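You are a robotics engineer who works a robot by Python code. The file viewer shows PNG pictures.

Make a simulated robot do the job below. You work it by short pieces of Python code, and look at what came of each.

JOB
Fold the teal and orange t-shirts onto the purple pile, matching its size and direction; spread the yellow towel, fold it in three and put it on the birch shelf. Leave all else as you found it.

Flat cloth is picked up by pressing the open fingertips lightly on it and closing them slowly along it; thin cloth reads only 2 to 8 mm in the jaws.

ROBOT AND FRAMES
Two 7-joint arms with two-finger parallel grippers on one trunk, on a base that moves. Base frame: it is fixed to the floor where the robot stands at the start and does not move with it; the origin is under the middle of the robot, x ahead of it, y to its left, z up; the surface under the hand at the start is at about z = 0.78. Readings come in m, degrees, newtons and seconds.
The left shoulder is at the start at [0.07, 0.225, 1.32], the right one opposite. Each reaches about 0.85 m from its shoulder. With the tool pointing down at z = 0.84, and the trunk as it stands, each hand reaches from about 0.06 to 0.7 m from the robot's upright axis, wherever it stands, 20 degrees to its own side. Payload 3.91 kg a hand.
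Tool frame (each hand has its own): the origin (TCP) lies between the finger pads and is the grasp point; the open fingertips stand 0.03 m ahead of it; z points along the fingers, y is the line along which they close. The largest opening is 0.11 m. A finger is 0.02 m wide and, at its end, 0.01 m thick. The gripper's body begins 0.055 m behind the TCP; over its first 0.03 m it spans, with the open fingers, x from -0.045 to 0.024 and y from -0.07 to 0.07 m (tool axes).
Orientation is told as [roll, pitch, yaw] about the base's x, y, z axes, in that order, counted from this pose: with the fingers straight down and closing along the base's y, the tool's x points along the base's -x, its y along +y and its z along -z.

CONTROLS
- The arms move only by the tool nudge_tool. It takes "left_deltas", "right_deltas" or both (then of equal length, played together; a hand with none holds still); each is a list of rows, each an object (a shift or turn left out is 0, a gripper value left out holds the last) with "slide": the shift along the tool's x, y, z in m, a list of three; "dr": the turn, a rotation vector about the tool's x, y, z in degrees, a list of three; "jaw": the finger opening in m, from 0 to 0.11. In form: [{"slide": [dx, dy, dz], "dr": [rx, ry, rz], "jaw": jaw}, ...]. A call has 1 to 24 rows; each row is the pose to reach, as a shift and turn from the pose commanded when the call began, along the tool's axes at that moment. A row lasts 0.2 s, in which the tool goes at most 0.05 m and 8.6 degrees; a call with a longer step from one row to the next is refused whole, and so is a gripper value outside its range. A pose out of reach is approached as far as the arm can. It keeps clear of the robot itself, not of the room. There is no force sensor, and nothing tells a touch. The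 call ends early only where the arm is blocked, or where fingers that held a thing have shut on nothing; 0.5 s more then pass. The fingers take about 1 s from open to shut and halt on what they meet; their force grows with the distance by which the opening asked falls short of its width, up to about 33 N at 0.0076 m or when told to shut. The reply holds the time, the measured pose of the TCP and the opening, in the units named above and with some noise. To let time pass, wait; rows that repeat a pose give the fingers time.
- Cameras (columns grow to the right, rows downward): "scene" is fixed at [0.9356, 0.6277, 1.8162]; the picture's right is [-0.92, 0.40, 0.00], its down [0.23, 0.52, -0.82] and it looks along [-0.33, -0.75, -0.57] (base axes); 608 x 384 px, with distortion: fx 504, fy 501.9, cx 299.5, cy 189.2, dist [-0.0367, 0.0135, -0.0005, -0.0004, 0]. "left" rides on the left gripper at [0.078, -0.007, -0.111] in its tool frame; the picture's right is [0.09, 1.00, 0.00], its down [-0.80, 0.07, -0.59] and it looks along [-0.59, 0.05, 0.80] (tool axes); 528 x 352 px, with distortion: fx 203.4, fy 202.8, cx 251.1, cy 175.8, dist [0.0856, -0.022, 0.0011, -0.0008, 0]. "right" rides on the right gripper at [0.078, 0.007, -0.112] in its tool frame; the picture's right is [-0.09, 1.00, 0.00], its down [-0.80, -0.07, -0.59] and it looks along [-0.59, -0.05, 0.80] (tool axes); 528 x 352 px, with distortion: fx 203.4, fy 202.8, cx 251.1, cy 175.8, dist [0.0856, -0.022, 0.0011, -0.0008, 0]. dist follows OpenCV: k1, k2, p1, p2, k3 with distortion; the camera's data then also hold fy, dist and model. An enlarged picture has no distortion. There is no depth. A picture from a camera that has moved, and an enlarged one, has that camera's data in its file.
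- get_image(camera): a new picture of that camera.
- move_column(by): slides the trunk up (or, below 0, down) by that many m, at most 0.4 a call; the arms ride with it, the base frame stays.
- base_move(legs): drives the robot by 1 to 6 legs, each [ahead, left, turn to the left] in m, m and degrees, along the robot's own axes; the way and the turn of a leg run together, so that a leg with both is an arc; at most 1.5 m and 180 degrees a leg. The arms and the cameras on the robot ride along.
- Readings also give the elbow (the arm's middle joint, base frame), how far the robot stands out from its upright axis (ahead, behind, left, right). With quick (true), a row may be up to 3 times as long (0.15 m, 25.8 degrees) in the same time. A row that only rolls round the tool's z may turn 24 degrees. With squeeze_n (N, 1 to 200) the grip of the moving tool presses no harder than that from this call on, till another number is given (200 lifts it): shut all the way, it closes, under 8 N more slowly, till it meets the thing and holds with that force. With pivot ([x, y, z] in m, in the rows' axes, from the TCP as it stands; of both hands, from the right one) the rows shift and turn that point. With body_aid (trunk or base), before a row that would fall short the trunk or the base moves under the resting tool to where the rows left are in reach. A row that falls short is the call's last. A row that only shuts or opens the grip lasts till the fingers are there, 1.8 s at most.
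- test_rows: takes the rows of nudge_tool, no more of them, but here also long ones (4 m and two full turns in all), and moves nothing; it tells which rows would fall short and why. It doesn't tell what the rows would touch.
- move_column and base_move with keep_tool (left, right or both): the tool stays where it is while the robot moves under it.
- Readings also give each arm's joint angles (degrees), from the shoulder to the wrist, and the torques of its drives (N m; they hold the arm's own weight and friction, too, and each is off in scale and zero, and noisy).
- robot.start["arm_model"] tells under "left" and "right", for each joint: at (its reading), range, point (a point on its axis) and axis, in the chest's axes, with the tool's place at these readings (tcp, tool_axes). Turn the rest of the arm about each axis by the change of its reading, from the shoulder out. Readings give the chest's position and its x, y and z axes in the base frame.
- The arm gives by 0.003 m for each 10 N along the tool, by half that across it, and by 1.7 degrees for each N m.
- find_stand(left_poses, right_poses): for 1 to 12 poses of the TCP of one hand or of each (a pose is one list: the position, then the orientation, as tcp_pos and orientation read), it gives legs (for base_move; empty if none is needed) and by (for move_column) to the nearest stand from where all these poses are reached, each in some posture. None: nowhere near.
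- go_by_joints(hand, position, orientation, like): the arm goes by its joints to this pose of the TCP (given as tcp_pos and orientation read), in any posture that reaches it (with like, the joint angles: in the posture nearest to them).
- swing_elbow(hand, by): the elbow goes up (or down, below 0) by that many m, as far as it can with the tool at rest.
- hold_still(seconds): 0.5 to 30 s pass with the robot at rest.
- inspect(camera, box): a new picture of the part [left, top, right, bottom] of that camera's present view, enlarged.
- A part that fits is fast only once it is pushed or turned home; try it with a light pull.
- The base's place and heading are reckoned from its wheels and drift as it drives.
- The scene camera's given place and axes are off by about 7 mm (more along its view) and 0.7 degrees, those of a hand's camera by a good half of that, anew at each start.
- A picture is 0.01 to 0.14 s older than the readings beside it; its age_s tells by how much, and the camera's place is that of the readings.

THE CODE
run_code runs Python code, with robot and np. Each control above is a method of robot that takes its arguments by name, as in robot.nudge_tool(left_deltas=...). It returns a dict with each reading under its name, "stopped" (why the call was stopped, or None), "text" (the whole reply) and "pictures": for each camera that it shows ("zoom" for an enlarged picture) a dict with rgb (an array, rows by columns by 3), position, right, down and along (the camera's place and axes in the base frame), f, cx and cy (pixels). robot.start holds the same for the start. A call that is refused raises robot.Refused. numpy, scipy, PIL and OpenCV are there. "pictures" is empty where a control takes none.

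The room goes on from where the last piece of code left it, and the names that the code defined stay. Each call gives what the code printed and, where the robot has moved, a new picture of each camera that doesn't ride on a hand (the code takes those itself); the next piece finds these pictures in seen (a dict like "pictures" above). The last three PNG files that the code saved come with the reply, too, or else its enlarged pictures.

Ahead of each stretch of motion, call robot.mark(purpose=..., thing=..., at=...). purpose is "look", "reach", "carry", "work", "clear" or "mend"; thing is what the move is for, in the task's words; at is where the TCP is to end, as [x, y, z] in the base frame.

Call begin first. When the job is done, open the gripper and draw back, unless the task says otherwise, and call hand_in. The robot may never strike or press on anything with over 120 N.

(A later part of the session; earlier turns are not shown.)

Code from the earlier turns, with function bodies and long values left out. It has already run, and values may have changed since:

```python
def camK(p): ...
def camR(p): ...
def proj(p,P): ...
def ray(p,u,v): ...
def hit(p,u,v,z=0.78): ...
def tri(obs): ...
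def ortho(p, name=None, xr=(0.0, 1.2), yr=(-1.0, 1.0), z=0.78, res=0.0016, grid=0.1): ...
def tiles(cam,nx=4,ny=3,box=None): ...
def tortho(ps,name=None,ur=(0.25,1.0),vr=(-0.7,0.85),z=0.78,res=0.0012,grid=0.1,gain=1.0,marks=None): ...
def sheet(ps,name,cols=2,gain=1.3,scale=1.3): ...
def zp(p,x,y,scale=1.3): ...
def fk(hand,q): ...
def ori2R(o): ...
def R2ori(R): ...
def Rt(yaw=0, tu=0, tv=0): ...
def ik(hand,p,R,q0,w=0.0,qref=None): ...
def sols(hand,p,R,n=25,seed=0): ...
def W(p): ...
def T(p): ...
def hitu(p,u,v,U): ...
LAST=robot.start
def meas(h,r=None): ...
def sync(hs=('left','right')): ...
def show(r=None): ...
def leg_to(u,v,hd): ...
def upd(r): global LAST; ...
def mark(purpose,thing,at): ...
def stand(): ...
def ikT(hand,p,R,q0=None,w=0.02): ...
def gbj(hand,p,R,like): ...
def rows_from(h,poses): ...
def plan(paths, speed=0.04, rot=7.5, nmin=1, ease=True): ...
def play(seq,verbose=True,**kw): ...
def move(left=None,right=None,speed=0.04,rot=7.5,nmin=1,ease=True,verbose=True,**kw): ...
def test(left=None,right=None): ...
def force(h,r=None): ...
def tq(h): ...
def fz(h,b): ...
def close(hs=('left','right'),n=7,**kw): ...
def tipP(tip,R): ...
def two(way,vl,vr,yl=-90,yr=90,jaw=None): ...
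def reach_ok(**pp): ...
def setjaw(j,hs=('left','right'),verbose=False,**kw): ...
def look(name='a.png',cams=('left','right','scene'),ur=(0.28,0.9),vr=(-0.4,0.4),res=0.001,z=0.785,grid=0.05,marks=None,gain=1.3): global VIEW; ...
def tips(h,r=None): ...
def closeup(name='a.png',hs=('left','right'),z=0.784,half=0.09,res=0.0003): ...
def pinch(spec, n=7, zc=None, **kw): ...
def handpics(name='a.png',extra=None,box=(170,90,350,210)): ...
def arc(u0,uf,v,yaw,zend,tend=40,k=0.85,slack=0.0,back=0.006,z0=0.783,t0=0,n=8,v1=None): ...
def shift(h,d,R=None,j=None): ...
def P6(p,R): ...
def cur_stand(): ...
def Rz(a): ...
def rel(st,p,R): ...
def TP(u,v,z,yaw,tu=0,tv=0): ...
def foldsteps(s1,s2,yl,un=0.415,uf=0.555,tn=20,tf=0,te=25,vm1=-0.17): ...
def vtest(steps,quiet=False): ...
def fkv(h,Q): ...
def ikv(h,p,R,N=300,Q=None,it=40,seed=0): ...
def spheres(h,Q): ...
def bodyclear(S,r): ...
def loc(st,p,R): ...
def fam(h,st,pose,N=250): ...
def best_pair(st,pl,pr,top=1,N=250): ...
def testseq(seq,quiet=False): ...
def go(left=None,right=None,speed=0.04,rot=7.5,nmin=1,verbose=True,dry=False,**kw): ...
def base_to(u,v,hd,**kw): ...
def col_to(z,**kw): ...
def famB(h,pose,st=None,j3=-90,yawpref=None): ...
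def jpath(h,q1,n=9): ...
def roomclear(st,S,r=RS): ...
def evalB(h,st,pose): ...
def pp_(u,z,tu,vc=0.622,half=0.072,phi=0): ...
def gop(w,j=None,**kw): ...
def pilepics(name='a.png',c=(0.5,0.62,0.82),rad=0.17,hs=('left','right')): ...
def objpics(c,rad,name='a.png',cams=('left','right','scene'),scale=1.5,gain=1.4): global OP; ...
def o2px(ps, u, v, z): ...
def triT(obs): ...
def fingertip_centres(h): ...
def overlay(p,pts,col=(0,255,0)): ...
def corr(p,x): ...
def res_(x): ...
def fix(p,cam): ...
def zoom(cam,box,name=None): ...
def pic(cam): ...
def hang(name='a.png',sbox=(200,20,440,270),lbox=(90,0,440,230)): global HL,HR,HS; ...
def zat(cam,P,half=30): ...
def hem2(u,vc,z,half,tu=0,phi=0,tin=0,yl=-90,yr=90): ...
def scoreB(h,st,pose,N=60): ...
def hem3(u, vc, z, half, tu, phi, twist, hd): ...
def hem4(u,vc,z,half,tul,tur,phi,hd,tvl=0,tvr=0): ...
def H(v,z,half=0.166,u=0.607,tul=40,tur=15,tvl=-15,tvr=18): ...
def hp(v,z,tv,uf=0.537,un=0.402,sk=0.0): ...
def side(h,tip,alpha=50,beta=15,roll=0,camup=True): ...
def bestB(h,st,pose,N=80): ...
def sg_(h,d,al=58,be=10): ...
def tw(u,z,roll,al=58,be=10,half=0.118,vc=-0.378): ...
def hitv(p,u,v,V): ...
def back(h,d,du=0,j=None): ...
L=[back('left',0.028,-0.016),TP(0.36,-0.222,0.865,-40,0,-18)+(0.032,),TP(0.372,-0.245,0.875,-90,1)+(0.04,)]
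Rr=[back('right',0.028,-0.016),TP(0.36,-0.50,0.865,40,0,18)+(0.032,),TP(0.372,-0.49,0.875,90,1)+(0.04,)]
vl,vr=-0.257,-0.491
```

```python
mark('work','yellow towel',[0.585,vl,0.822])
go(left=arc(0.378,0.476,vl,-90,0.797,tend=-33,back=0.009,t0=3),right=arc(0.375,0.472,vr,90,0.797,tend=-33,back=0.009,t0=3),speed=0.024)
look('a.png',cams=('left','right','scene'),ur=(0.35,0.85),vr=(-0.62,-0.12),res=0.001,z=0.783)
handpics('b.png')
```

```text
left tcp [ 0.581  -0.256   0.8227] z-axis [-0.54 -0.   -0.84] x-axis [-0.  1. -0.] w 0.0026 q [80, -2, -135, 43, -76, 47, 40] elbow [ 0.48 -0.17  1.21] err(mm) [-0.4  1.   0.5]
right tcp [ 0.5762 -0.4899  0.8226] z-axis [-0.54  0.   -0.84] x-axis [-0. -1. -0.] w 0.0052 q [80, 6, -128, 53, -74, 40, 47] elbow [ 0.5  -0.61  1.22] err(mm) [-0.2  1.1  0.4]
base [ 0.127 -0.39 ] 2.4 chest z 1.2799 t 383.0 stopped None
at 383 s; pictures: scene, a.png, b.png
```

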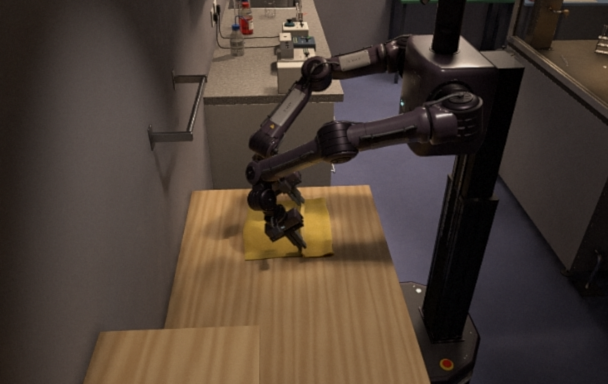

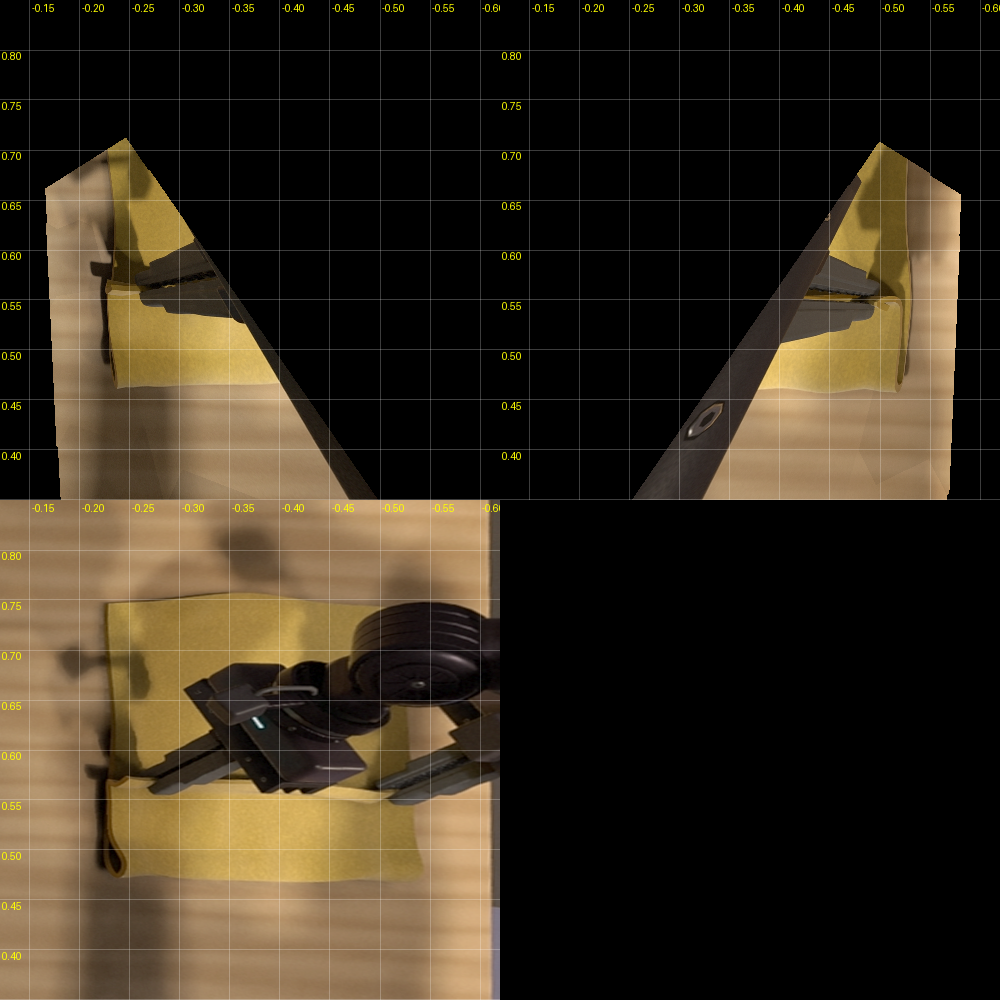

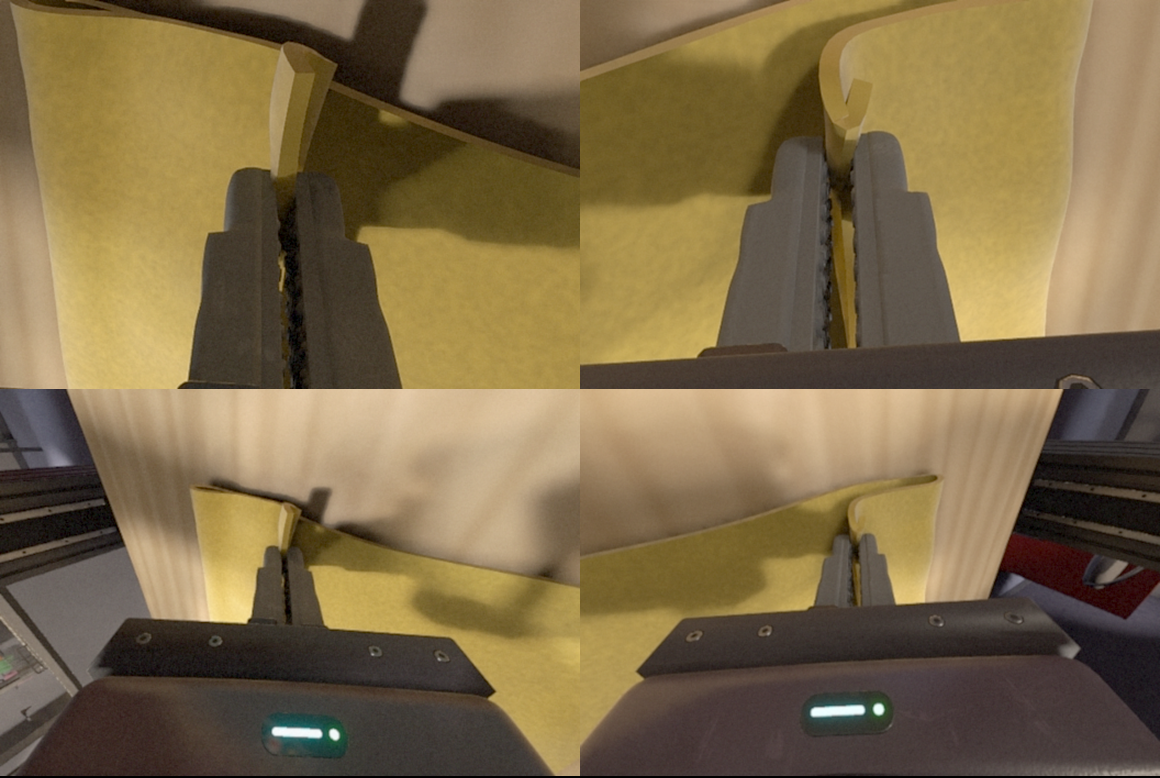

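```python
vl2,vr2=-0.259,-0.500
for dz in (0,0.04,0.06):
  L=[back('left',0.04),TP(0.66,vl2,0.85+dz,-90,-12),TP(0.742,vl2,0.82+dz,-90,-3),TP(0.742,vl2,0.779+dz,-90,-3)]
  Rr=[back('right',0.04),TP(0.66,vr2,0.85+dz,90,-12),TP(0.732,vr2,0.82+dz,90,-3),TP(0.732,vr2,0.779+dz,90,-3)]
  print(dz,go(left=L,right=Rr,dry=True))
```

```text
0 True
0.04 True
0.06 True
at 383 s; pictures: scene
```

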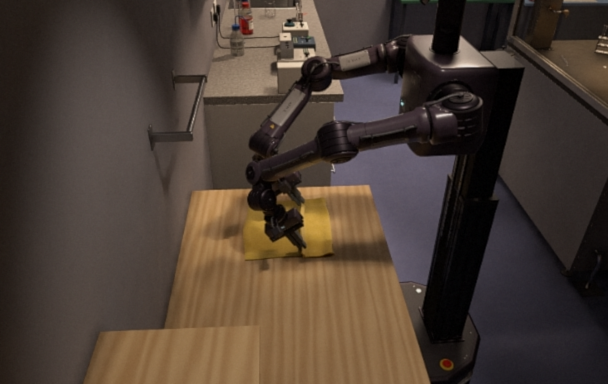

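```python
mark('clear','yellow towel',[0.61,vl,0.857])
setjaw(0.022)
mark('reach','yellow towel',[0.742,vl2,0.865])
L=[back('left',0.035,0.008),TP(0.66,vl2,0.852,-90,-16)+(0.03,),TP(0.740,vl2,0.835,-90,-3)+(0.04,)]
Rr=[back('right',0.035,0.008),TP(0.655,vr2,0.852,90,-16)+(0.03,),TP(0.732,vr2,0.835,90,-3)+(0.04,)]
go(left=L,right=Rr,speed=0.028)
look('a.png',cams=('left','right','scene'),ur=(0.4,0.85),vr=(-0.62,-0.12),res=0.001,z=0.783)
closeup('b.png')
```

```text
left tcp [ 0.742  -0.2579  0.8654] z-axis [-0.05  0.   -1.  ] x-axis [0. 1. 0.] w 0.0411 q [85, -2, -131, 35, -62, 31, 44] elbow [ 0.49 -0.17  1.24] err(mm) [0.5 1.1 0.4]
right tcp [ 0.7341 -0.4994  0.8657] z-axis [-0.05 -0.   -1.  ] x-axis [ 0. -1.  0.] w 0.0411 q [88, 8, -126, 50, -61, 22, 49] elbow [ 0.51 -0.62  1.26] err(mm) [0.5 0.6 0.7]
base [ 0.127 -0.39 ] 2.4 chest z 1.2805 t 386.5 stopped None
at 386 s; pictures: scene, a.png, b.png
```

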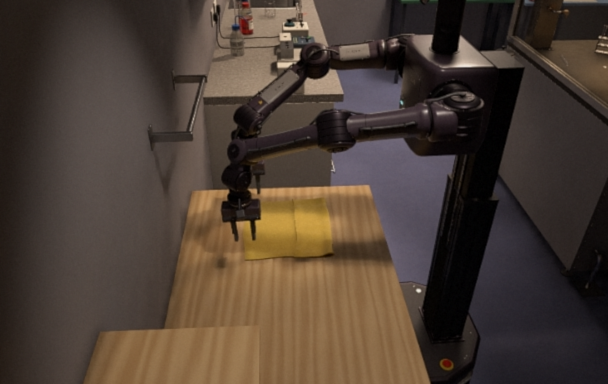

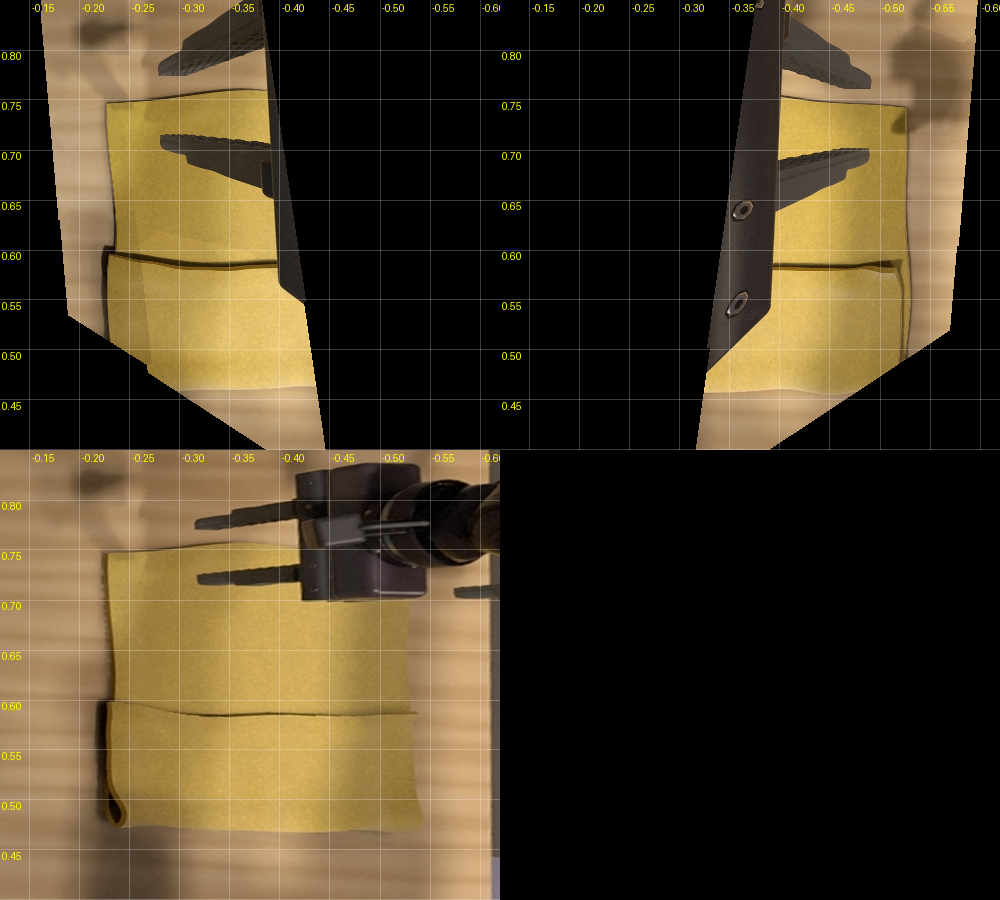

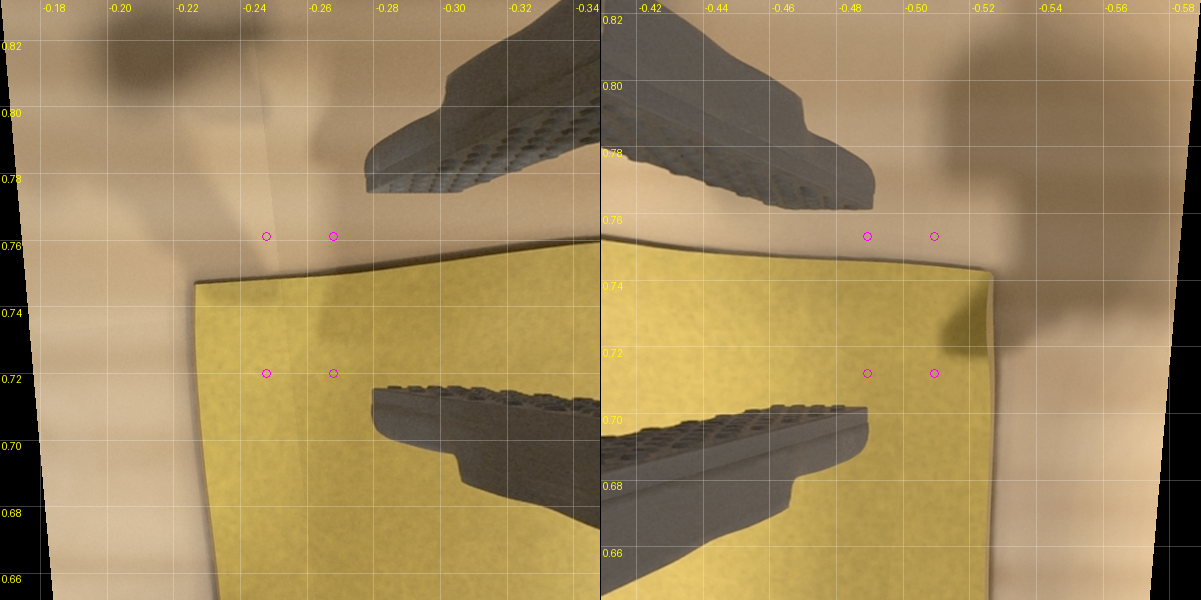

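```python
vr2=-0.498
mark('reach','yellow towel',[0.742,vl2,0.81])
go(left=[TP(0.740,vl2,0.779,-90,-3)],right=[TP(0.739,vr2,0.779,90,-3)],speed=0.02)
pinch({'left':[-1,0,0],'right':[-1,0,0]},n=7)
handpics('a.png')
A2=dict(left=arc(0.722,0.607,vl2,-90,0.806,tend=38,back=0.007,t0=-3),right=arc(0.721,0.604,vr2,90,0.806,tend=38,back=0.008,t0=-3))
print(go(**A2,dry=True,speed=0.026))
```

```text
left tcp [ 0.7417 -0.2579  0.8114] z-axis [-0.05  0.   -1.  ] x-axis [ 0.  1. -0.] w 0.0411 q [74, -11, -145, 17, -54, 42, 46] elbow [ 0.47 -0.21  1.18] err(mm) [0.2 1.1 2.4]
right tcp [ 0.7417 -0.4969  0.8118] z-axis [-0.05 -0.   -1.  ] x-axis [ 0. -1.  0.] w 0.0414 q [77, 0, -129, 29, -60, 27, 43] elbow [ 0.5  -0.58  1.2 ] err(mm) [1.2 1.1 2.8]
base [ 0.127 -0.39 ] 2.4 chest z 1.2802 t 387.8 stopped None
left tcp [ 0.7254 -0.2588  0.8122] z-axis [-0.05 -0.   -1.  ] x-axis [ 0.  1. -0.] w 0.0059 q [79, -3, -131, 32, -58, 27, 44] elbow [ 0.48 -0.18  1.21] err(mm) [1.3 0.2 3.4]
right tcp [ 0.7259 -0.4963  0.8128] z-axis [-0.05 -0.   -1.  ] x-axis [ 0. -1.  0.] w 0.0059 q [80, 5, -124, 41, -60, 20, 46] elbow [ 0.5  -0.61  1.22] err(mm) [2.8 1.7 4. ]
base [ 0.128 -0.39 ] 2.4 chest z 1.2804 t 390.3 stopped None
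True
at 390 s; pictures: scene, a.png
```

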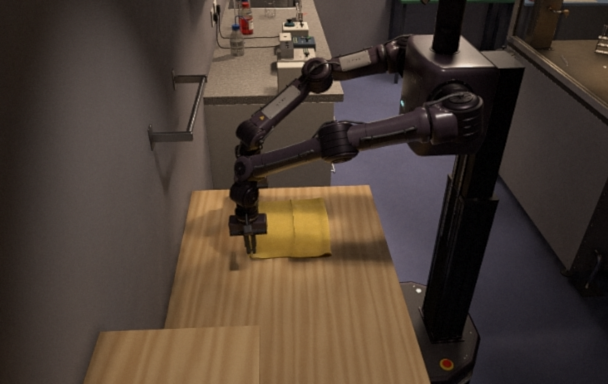

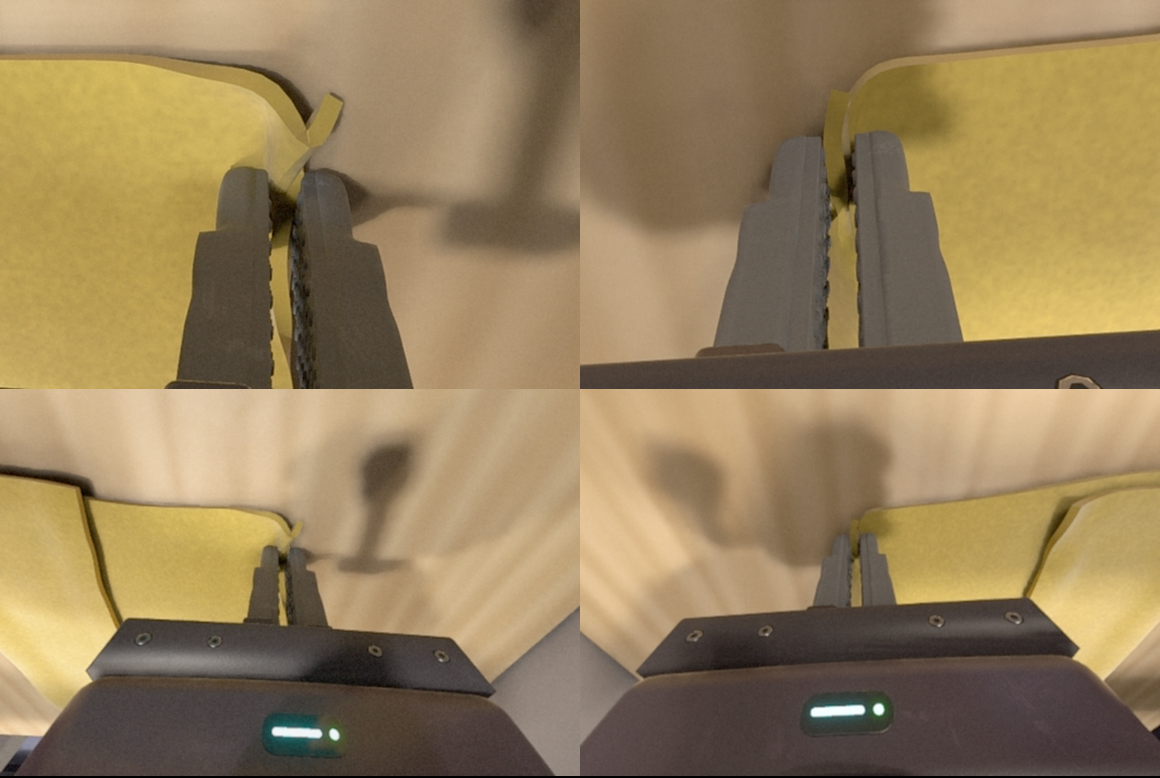

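```python
look('a.png',cams=('scene',),ur=(0.42,0.80),vr=(-0.58,-0.18),res=0.0005,z=0.785,grid=0.02)
```

```text
at 390 s; pictures: a.png
```

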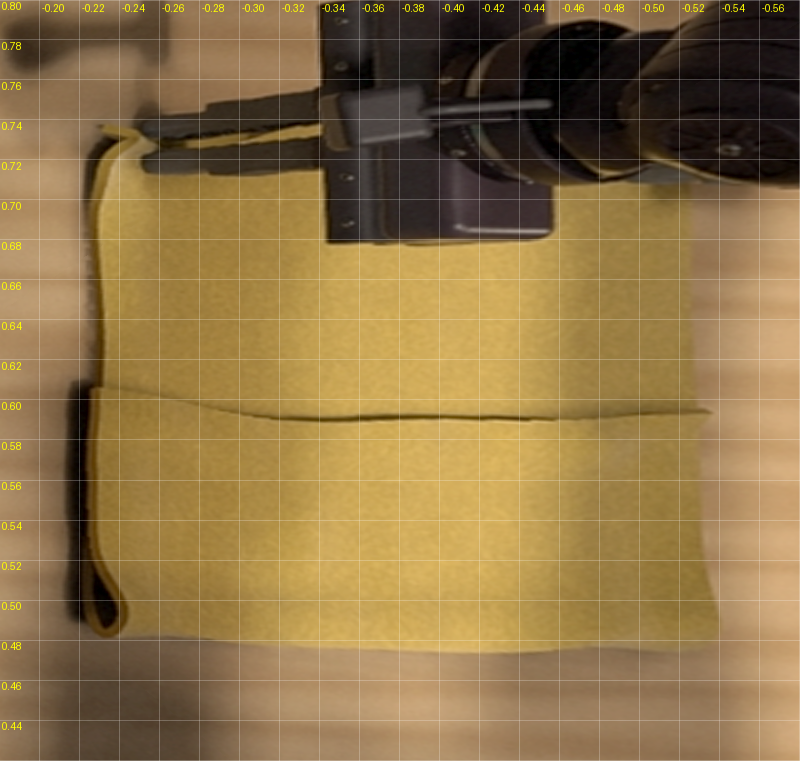

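```python
A2=dict(left=arc(0.724,0.618,vl2,-90,0.805,tend=38,back=0.003,t0=-3),right=arc(0.724,0.614,vr2,90,0.805,tend=38,back=0.005,t0=-3))
mark('work','yellow towel',[0.497,vl2,0.829])
go(**A2,speed=0.024)
look('a.png',cams=('scene',),ur=(0.42,0.80),vr=(-0.58,-0.18),res=0.0005,z=0.785,grid=0.02)
handpics('b.png')
```

```text
left tcp [ 0.4966 -0.2584  0.8292] z-axis [ 0.61  0.   -0.79] x-axis [0.   1.   0.01] w 0.0030 q [83, 26, -138, 119, -33, -65, 72] elbow [ 0.45 -0.03  1.23] err(mm) [0.1 0.6 0.6]
right tcp [ 0.4905 -0.4975  0.8292] z-axis [ 0.61 -0.   -0.79] x-axis [-0. -1. -0.] w 0.0030 q [81, 26, -136, 120, -45, -68, 87] elbow [ 0.48 -0.71  1.22] err(mm) [0.  0.5 0.6]
base [ 0.127 -0.39 ] 2.4 chest z 1.28 t 394.5 stopped None
at 394 s; pictures: scene, a.png, b.png
```

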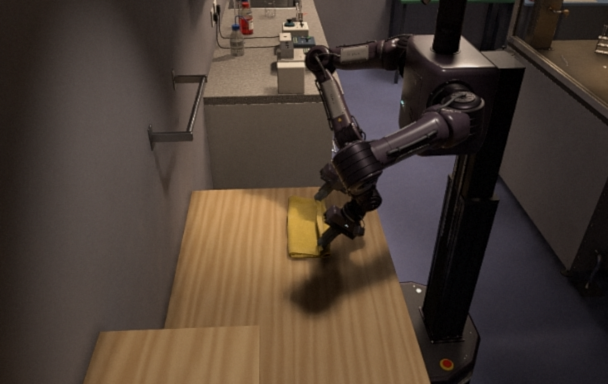

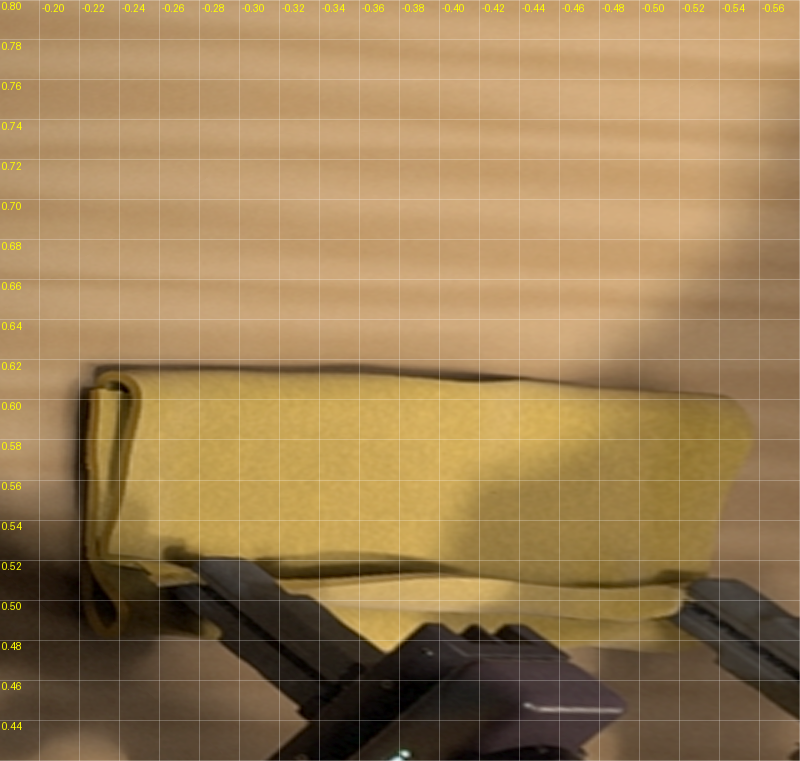

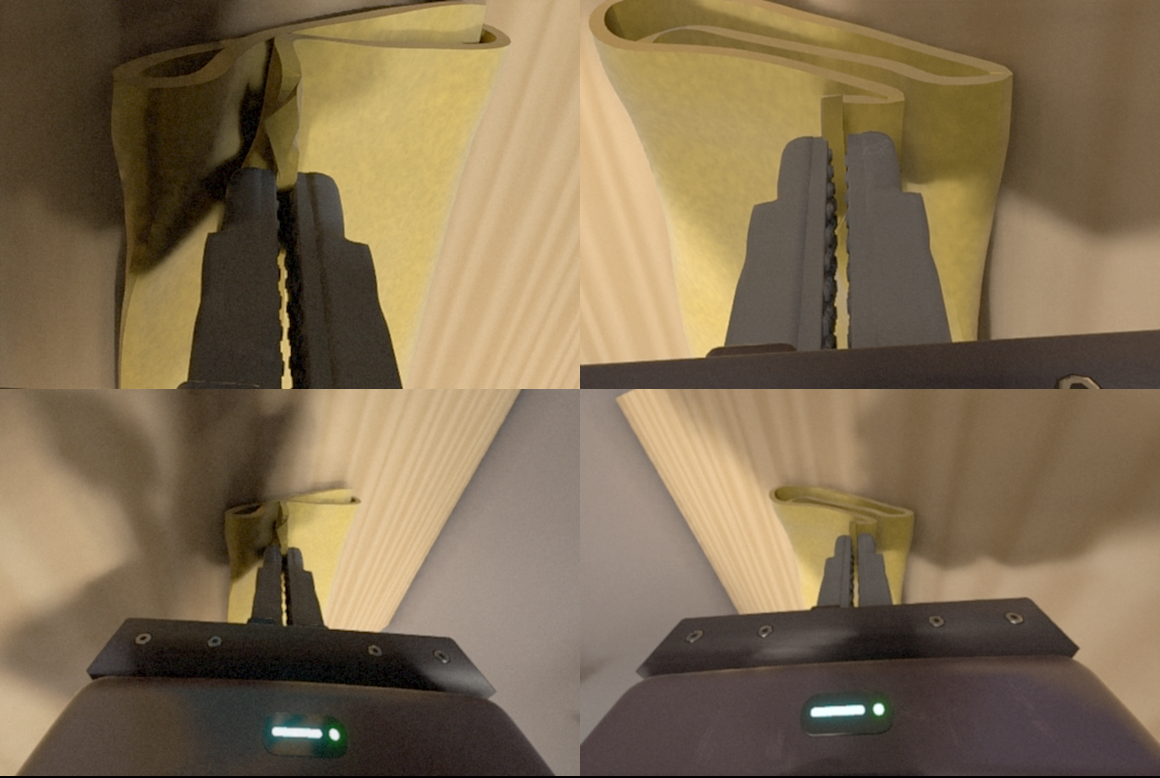

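```python
mark('clear','yellow towel',[0.475,-0.275,0.885])
setjaw(0.024)
vl3,vr3=-0.278,-0.478
L=[back('left',0.035,-0.012),TP(0.475,vl3,0.858,-90,12)+(0.055,)]
Rr=[back('right',0.035,-0.012),TP(0.47,vr3,0.858,90,12)+(0.055,)]
go(left=L,right=Rr,speed=0.022)
look('a.png',cams=('left','right','scene'),ur=(0.40,0.70),vr=(-0.60,-0.16),res=0.0007,z=0.792,grid=0.02)
handpics('b.png',box=(140,70,380,215))
```

```text
left tcp [ 0.4687 -0.2772  0.8882] z-axis [ 0.21  0.   -0.98] x-axis [-0.  1.  0.] w 0.0548 q [77, 34, -106, 122, -75, -33, 84] elbow [0.44 0.   1.22] err(mm) [-0.   0.8  0.9]
right tcp [ 0.4637 -0.4773  0.8882] z-axis [ 0.21 -0.   -0.98] x-axis [ 0. -1.  0.] w 0.0548 q [74, 35, -103, 125, -79, -36, 91] elbow [ 0.46 -0.76  1.2 ] err(mm) [-0.1  0.7  0.9]
base [ 0.127 -0.39 ] 2.4 chest z 1.28 t 397.5 stopped None
at 398 s; pictures: scene, a.png, b.png
```

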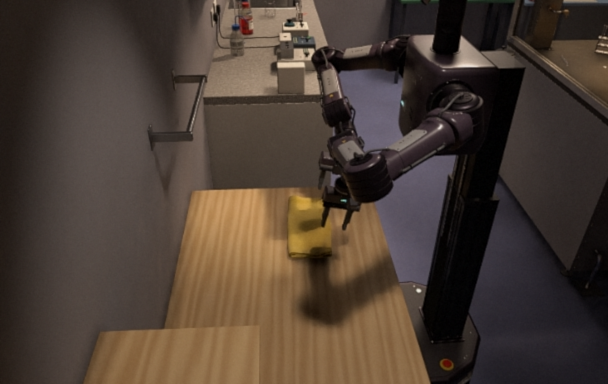

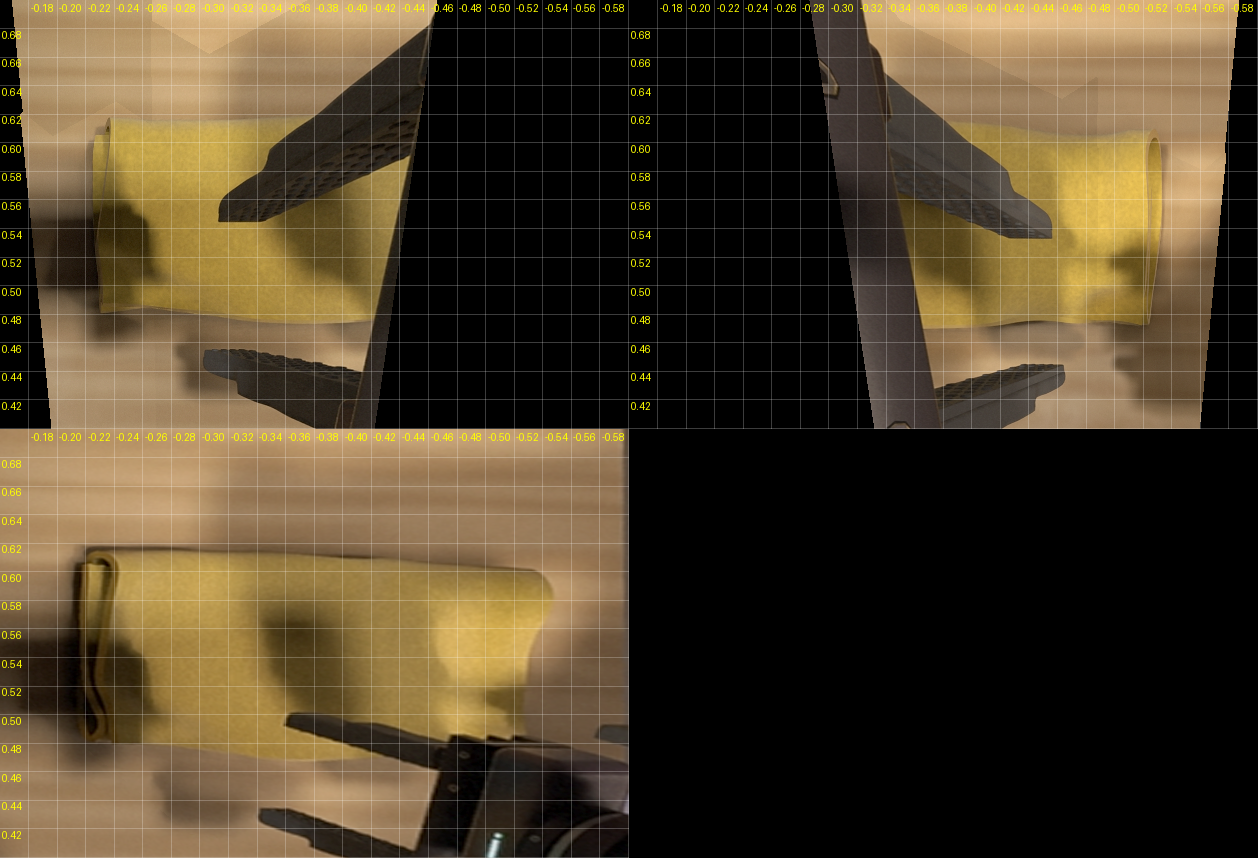

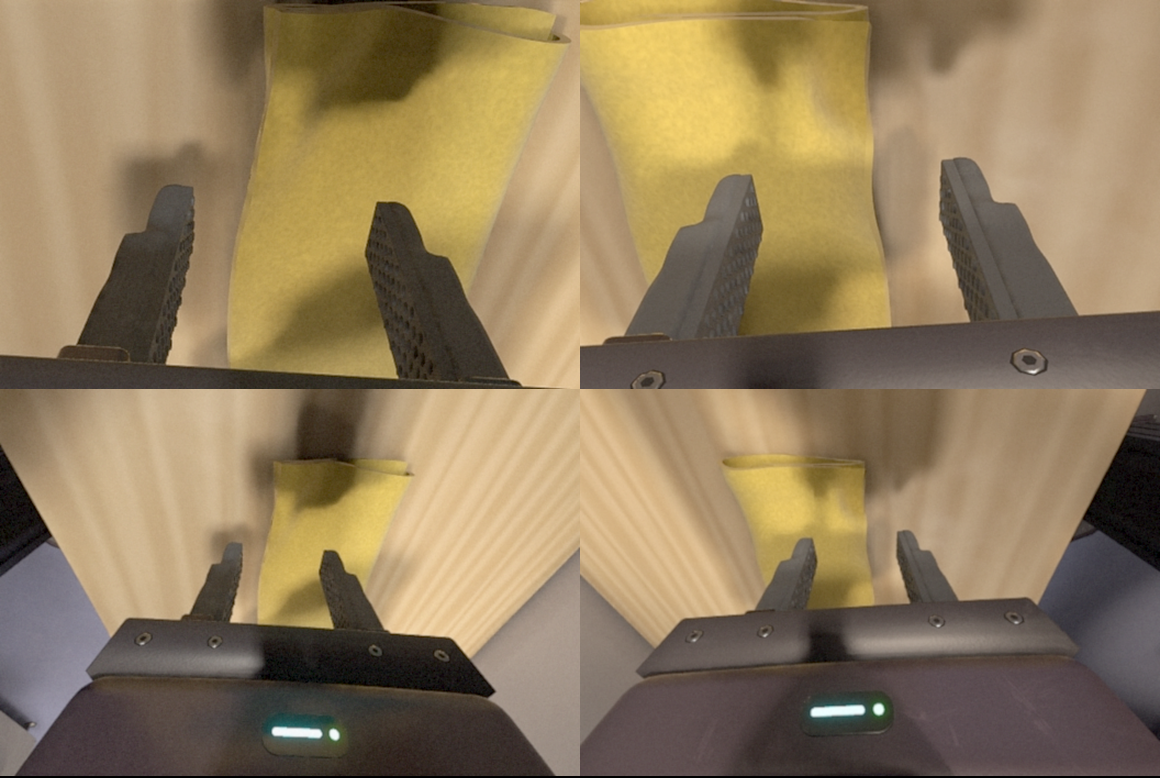

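```python
a=zat('scene',[0.545,-0.24,0.79],20); b=zoom('scene',[60,250,330,384])
sheet([a,b],'a.png',cols=1,scale=1.5)
print(cur_stand())
print([k for k in LAST.keys()])
print(LAST['text'][:1500])
```

```text
[ 0.12746723 -0.39023558  2.4         1.28      ]
['stopped', 'text', 'clock', 'left_tcp_pos', 'left_orientation', 'left_width', 'left_joint angles', 'left_joint torques', 'left_elbow', 'right_tcp_pos', 'right_orientation', 'right_width', 'right_joint angles', 'right_joint torques', 'right_elbow', "left joints allow a turn about the tool's z of", "right joints allow a turn about the tool's z of", 'trunk travel left (down, up)', 'robot x, y, heading', 'stands out', 'chest position', 'chest axes', 'pictures']
clock: 397.5
left_tcp_pos: [0.3405, -0.425, 0.8882]
left_orientation: [11.9, 0.1, -110.7]
left_width: 0.0548
left_joint angles: [77.4, 33.7, -106.1, 122.4, -74.7, -33.2, 84.5]
left_joint torques: [11.64, -0.7, 6.35, 3.07, 0.08, -0.21, 0.11]
left_elbow: [0.408, -0.152, 1.218]
right_tcp_pos: [0.265, -0.6104, 0.8882]
right_orientation: [-12.1, 0.0, 69.3]
right_width: 0.0548
right_joint angles: [73.5, 35.4, -103.2, 124.6, -78.8, -36.2, 91.0]
right_joint torques: [11.45, 0.26, 6.78, 3.2, 0.15, -0.35, -0.05]
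right_elbow: [0.162, -0.87, 1.203]
left joints allow a turn about the tool's z of: [270.0, -90.0]
right joints allow a turn about the tool's z of: [80.0, -280.0]
trunk travel left (down, up): [-0.775, 0.165]
robot x, y, heading: [-0.0187, -0.4101, -18.3]
stands out: [0.4, 0.26, 0.44, 0.45]
chest position: [-0.012, -0.409, 1.28]
chest axes: [[0.9497, -0.313, -0.0035], [0.313, 0.9497, 0.0], [0.0033, -0.0011, 1.0]]
at 398 s; pictures: a.png
```

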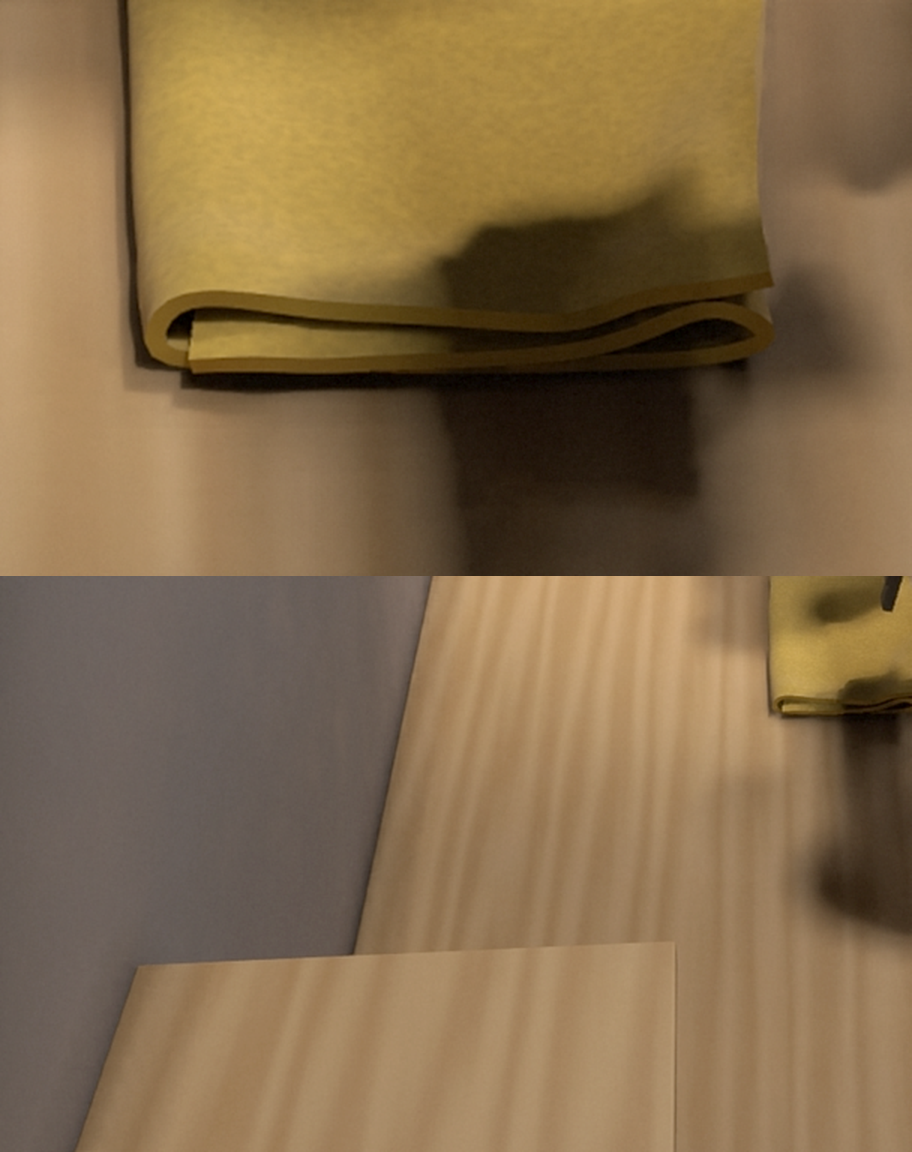

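```python
def hh(u,z,tu,vc,half=0.1,phi=0):
    M=Rz(phi); out=[]
    for sg,yaw in ((1,-90),(-1,90)):
        R=M@Rt(yaw,tu)
        out.append((tipP(np.array([u,vc,z])+M@np.array([0,sg*half,0]),R),R))
    return tuple(out)
c0=cur_stand()
for st in [(0.12,0.50,0),(0.12,0.47,5),(0.11,0.45,10),(0.10,0.52,0)]:
  for zc in (1.44,1.40):
    S0=np.array([c0[0],c0[1],c0[2],zc]); S1=np.array([st[0],st[1],st[2],zc]); vc=0.575
    steps=[(c0,)+hh(0.49,0.78,9,-0.378),(c0,)+hh(0.54,0.92,20,-0.378),(c0,)+hh(0.60,1.05,35,-0.378),(S0,)+hh(0.62,1.29,40,-0.378),
           (S1,)+hh(0.72,1.29,40,vc),(S1,)+hh(0.85,1.28,40,vc),(S1,)+hh(0.85,1.24,40,vc),(S1,)+hh(0.78,1.155,42,vc),(S1,)+hh(0.72,1.20,42,vc),(S1,)+hh(0.58,1.25,35,vc)]
    print(st,zc,end=': '); vtest(steps)
```

```text
(0.12, 0.5, 0) 1.44: every row is in reach
(0.12, 0.5, 0) 1.4: every row is in reach
(0.12, 0.47, 5) 1.44: every row is in reach
(0.12, 0.47, 5) 1.4: every row is in reach
(0.11, 0.45, 10) 1.44: every row is in reach
(0.11, 0.45, 10) 1.4: every row is in reach
(0.1, 0.52, 0) 1.44: every row is in reach
(0.1, 0.52, 0) 1.4: every row is in reach
at 398 s; pictures: scene
```

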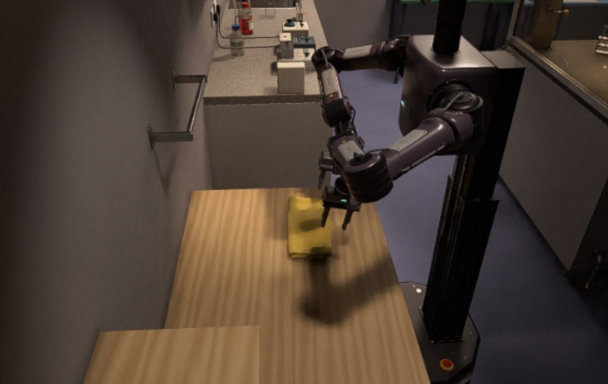

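```python
mark('reach','yellow towel',[0.484,vl3,0.812])
go(left=[TP(0.486,vl3,0.815,-90,7),TP(0.4875,vl3,0.7815,-90,7)],right=[TP(0.480,vr3,0.815,90,7),TP(0.4815,vr3,0.7815,90,7)],speed=0.02)
handpics('a.png',box=(140,70,380,215))
```

```text
left tcp [ 0.4831 -0.2769  0.8144] z-axis [ 0.13 -0.   -0.99] x-axis [ 0.  1. -0.] w 0.0548 q [70, 32, -109, 108, -63, -32, 70] elbow [ 0.43 -0.01  1.18] err(mm) [-0.8  1.1  3.1]
right tcp [ 0.4778 -0.4765  0.8149] z-axis [ 0.13  0.   -0.99] x-axis [-0. -1. -0.] w 0.0548 q [68, 34, -108, 110, -65, -35, 75] elbow [ 0.45 -0.75  1.18] err(mm) [-0.1  1.5  3.6]
base [ 0.127 -0.39 ] 2.4 chest z 1.2805 t 398.9 stopped None
at 399 s; pictures: scene, a.png
```

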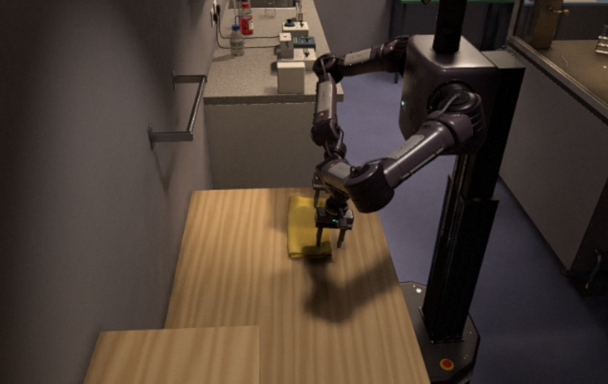

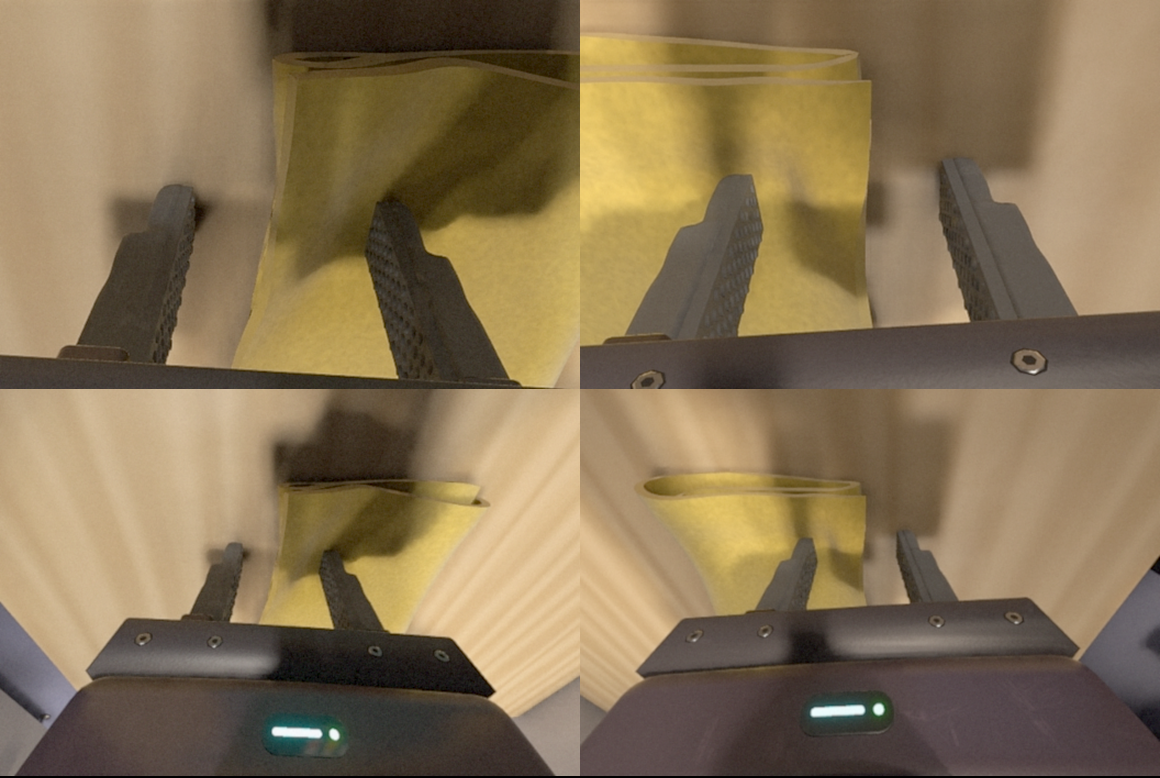

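```python
pinch({'left':[1,0,0],'right':[1,0,0]},n=9)
handpics('a.png',box=(140,70,380,215))
a=zat('scene',[0.545,-0.25,0.79],24); sheet([a],'b.png',cols=1,scale=1.5)
```

```text
left tcp [ 0.5067 -0.2795  0.818 ] z-axis [ 0.13 -0.01 -0.99] x-axis [ 0.01  1.   -0.01] w 0.0078 q [71, 31, -108, 104, -63, -29, 67] elbow [ 0.43 -0.01  1.19] err(mm) [-2.1 -1.5  6.8]
right tcp [ 0.5011 -0.4751  0.8169] z-axis [ 0.12  0.   -0.99] x-axis [-0. -1. -0.] w 0.0096 q [69, 34, -107, 107, -65, -31, 72] elbow [ 0.46 -0.75  1.18] err(mm) [-1.7  2.9  5.7]
base [ 0.127 -0.39 ] 2.4 chest z 1.2801 t 401.6 stopped None
at 402 s; pictures: scene, a.png, b.png
```

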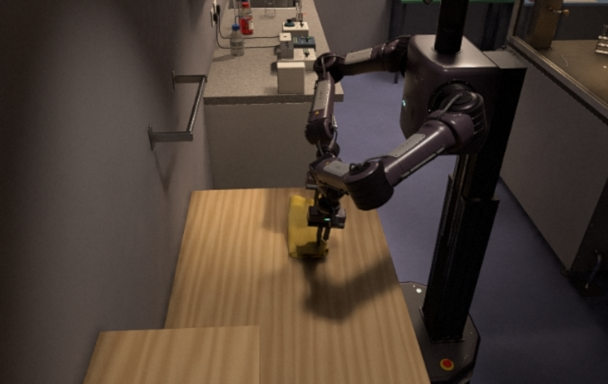

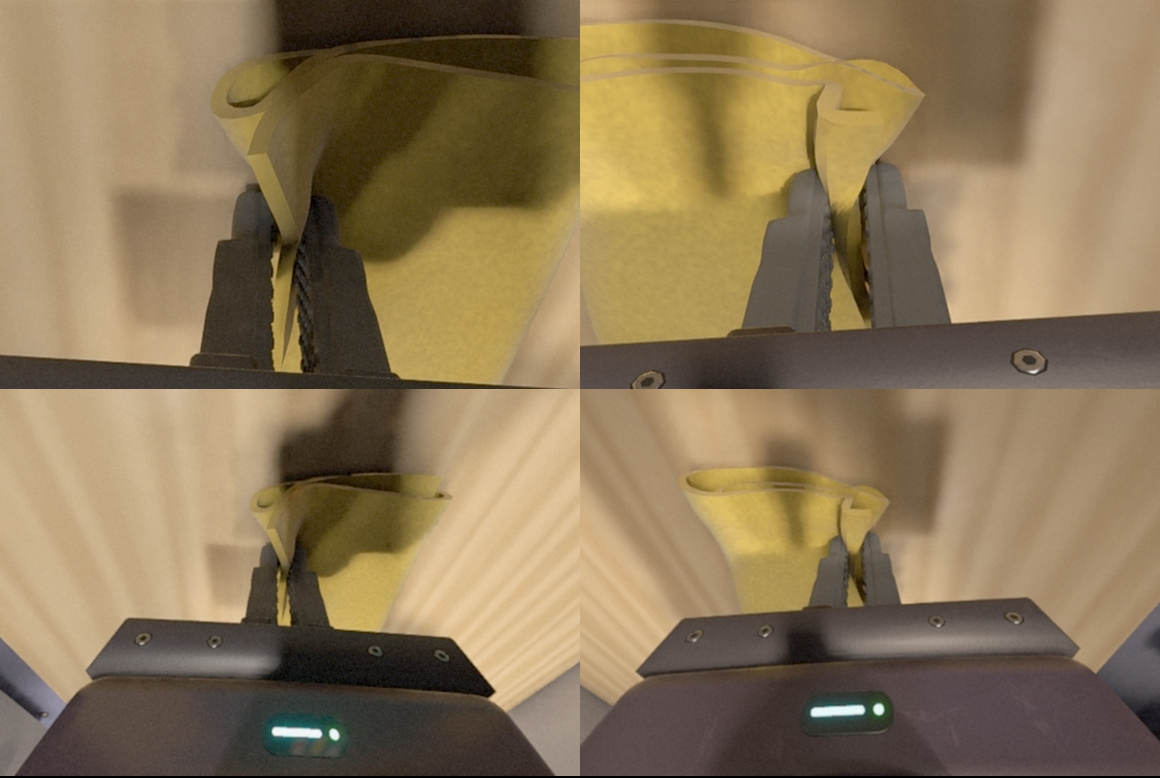

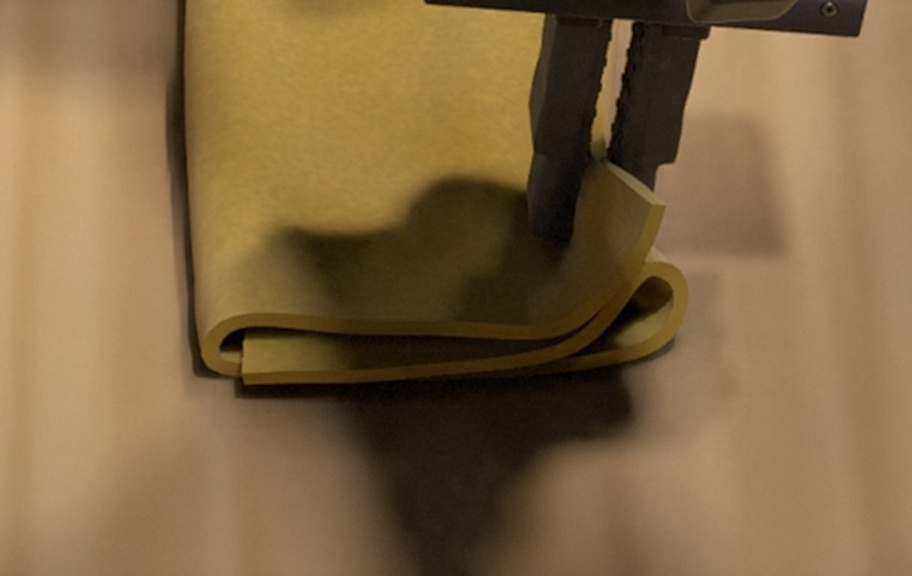

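```python
mark('carry','yellow towel',[0.76,0.675,1.178])
def hv(u,z,tu,du=0.0):
    return (TP(u+du,vl3,z,-90,tu),TP(u-du,vr3,z,90,tu))
gop([hv(0.515,0.82,10,0.003),hv(0.55,0.90,18,0.002),hv(0.585,1.02,28),hv(0.59,1.135,33)],speed=0.034)
handpics('a.png',box=(140,70,380,215))
a=zat('scene',[0.6,-0.36,1.09],50); sheet([a],'b.png',cols=1,scale=1.5)
```

```text
left tcp [ 0.5736 -0.2779  1.1611] z-axis [ 0.54  0.   -0.84] x-axis [-0.  1.  0.] w 0.0063 q [135, 32, -111, 130, -71, -1, 94] elbow [ 0.37 -0.01  1.46] err(mm) [-0.1  0.1  0.9]
right tcp [ 0.5729 -0.4773  1.1606] z-axis [ 0.54  0.   -0.84] x-axis [ 0. -1. -0.] w 0.0078 q [138, 33, -113, 132, -72, 0, 99] elbow [ 0.4  -0.75  1.47] err(mm) [-0.8  0.7  0.4]
base [ 0.127 -0.39 ] 2.4 chest z 1.2792 t 405.2 stopped None
at 406 s; pictures: scene, a.png, b.png
```

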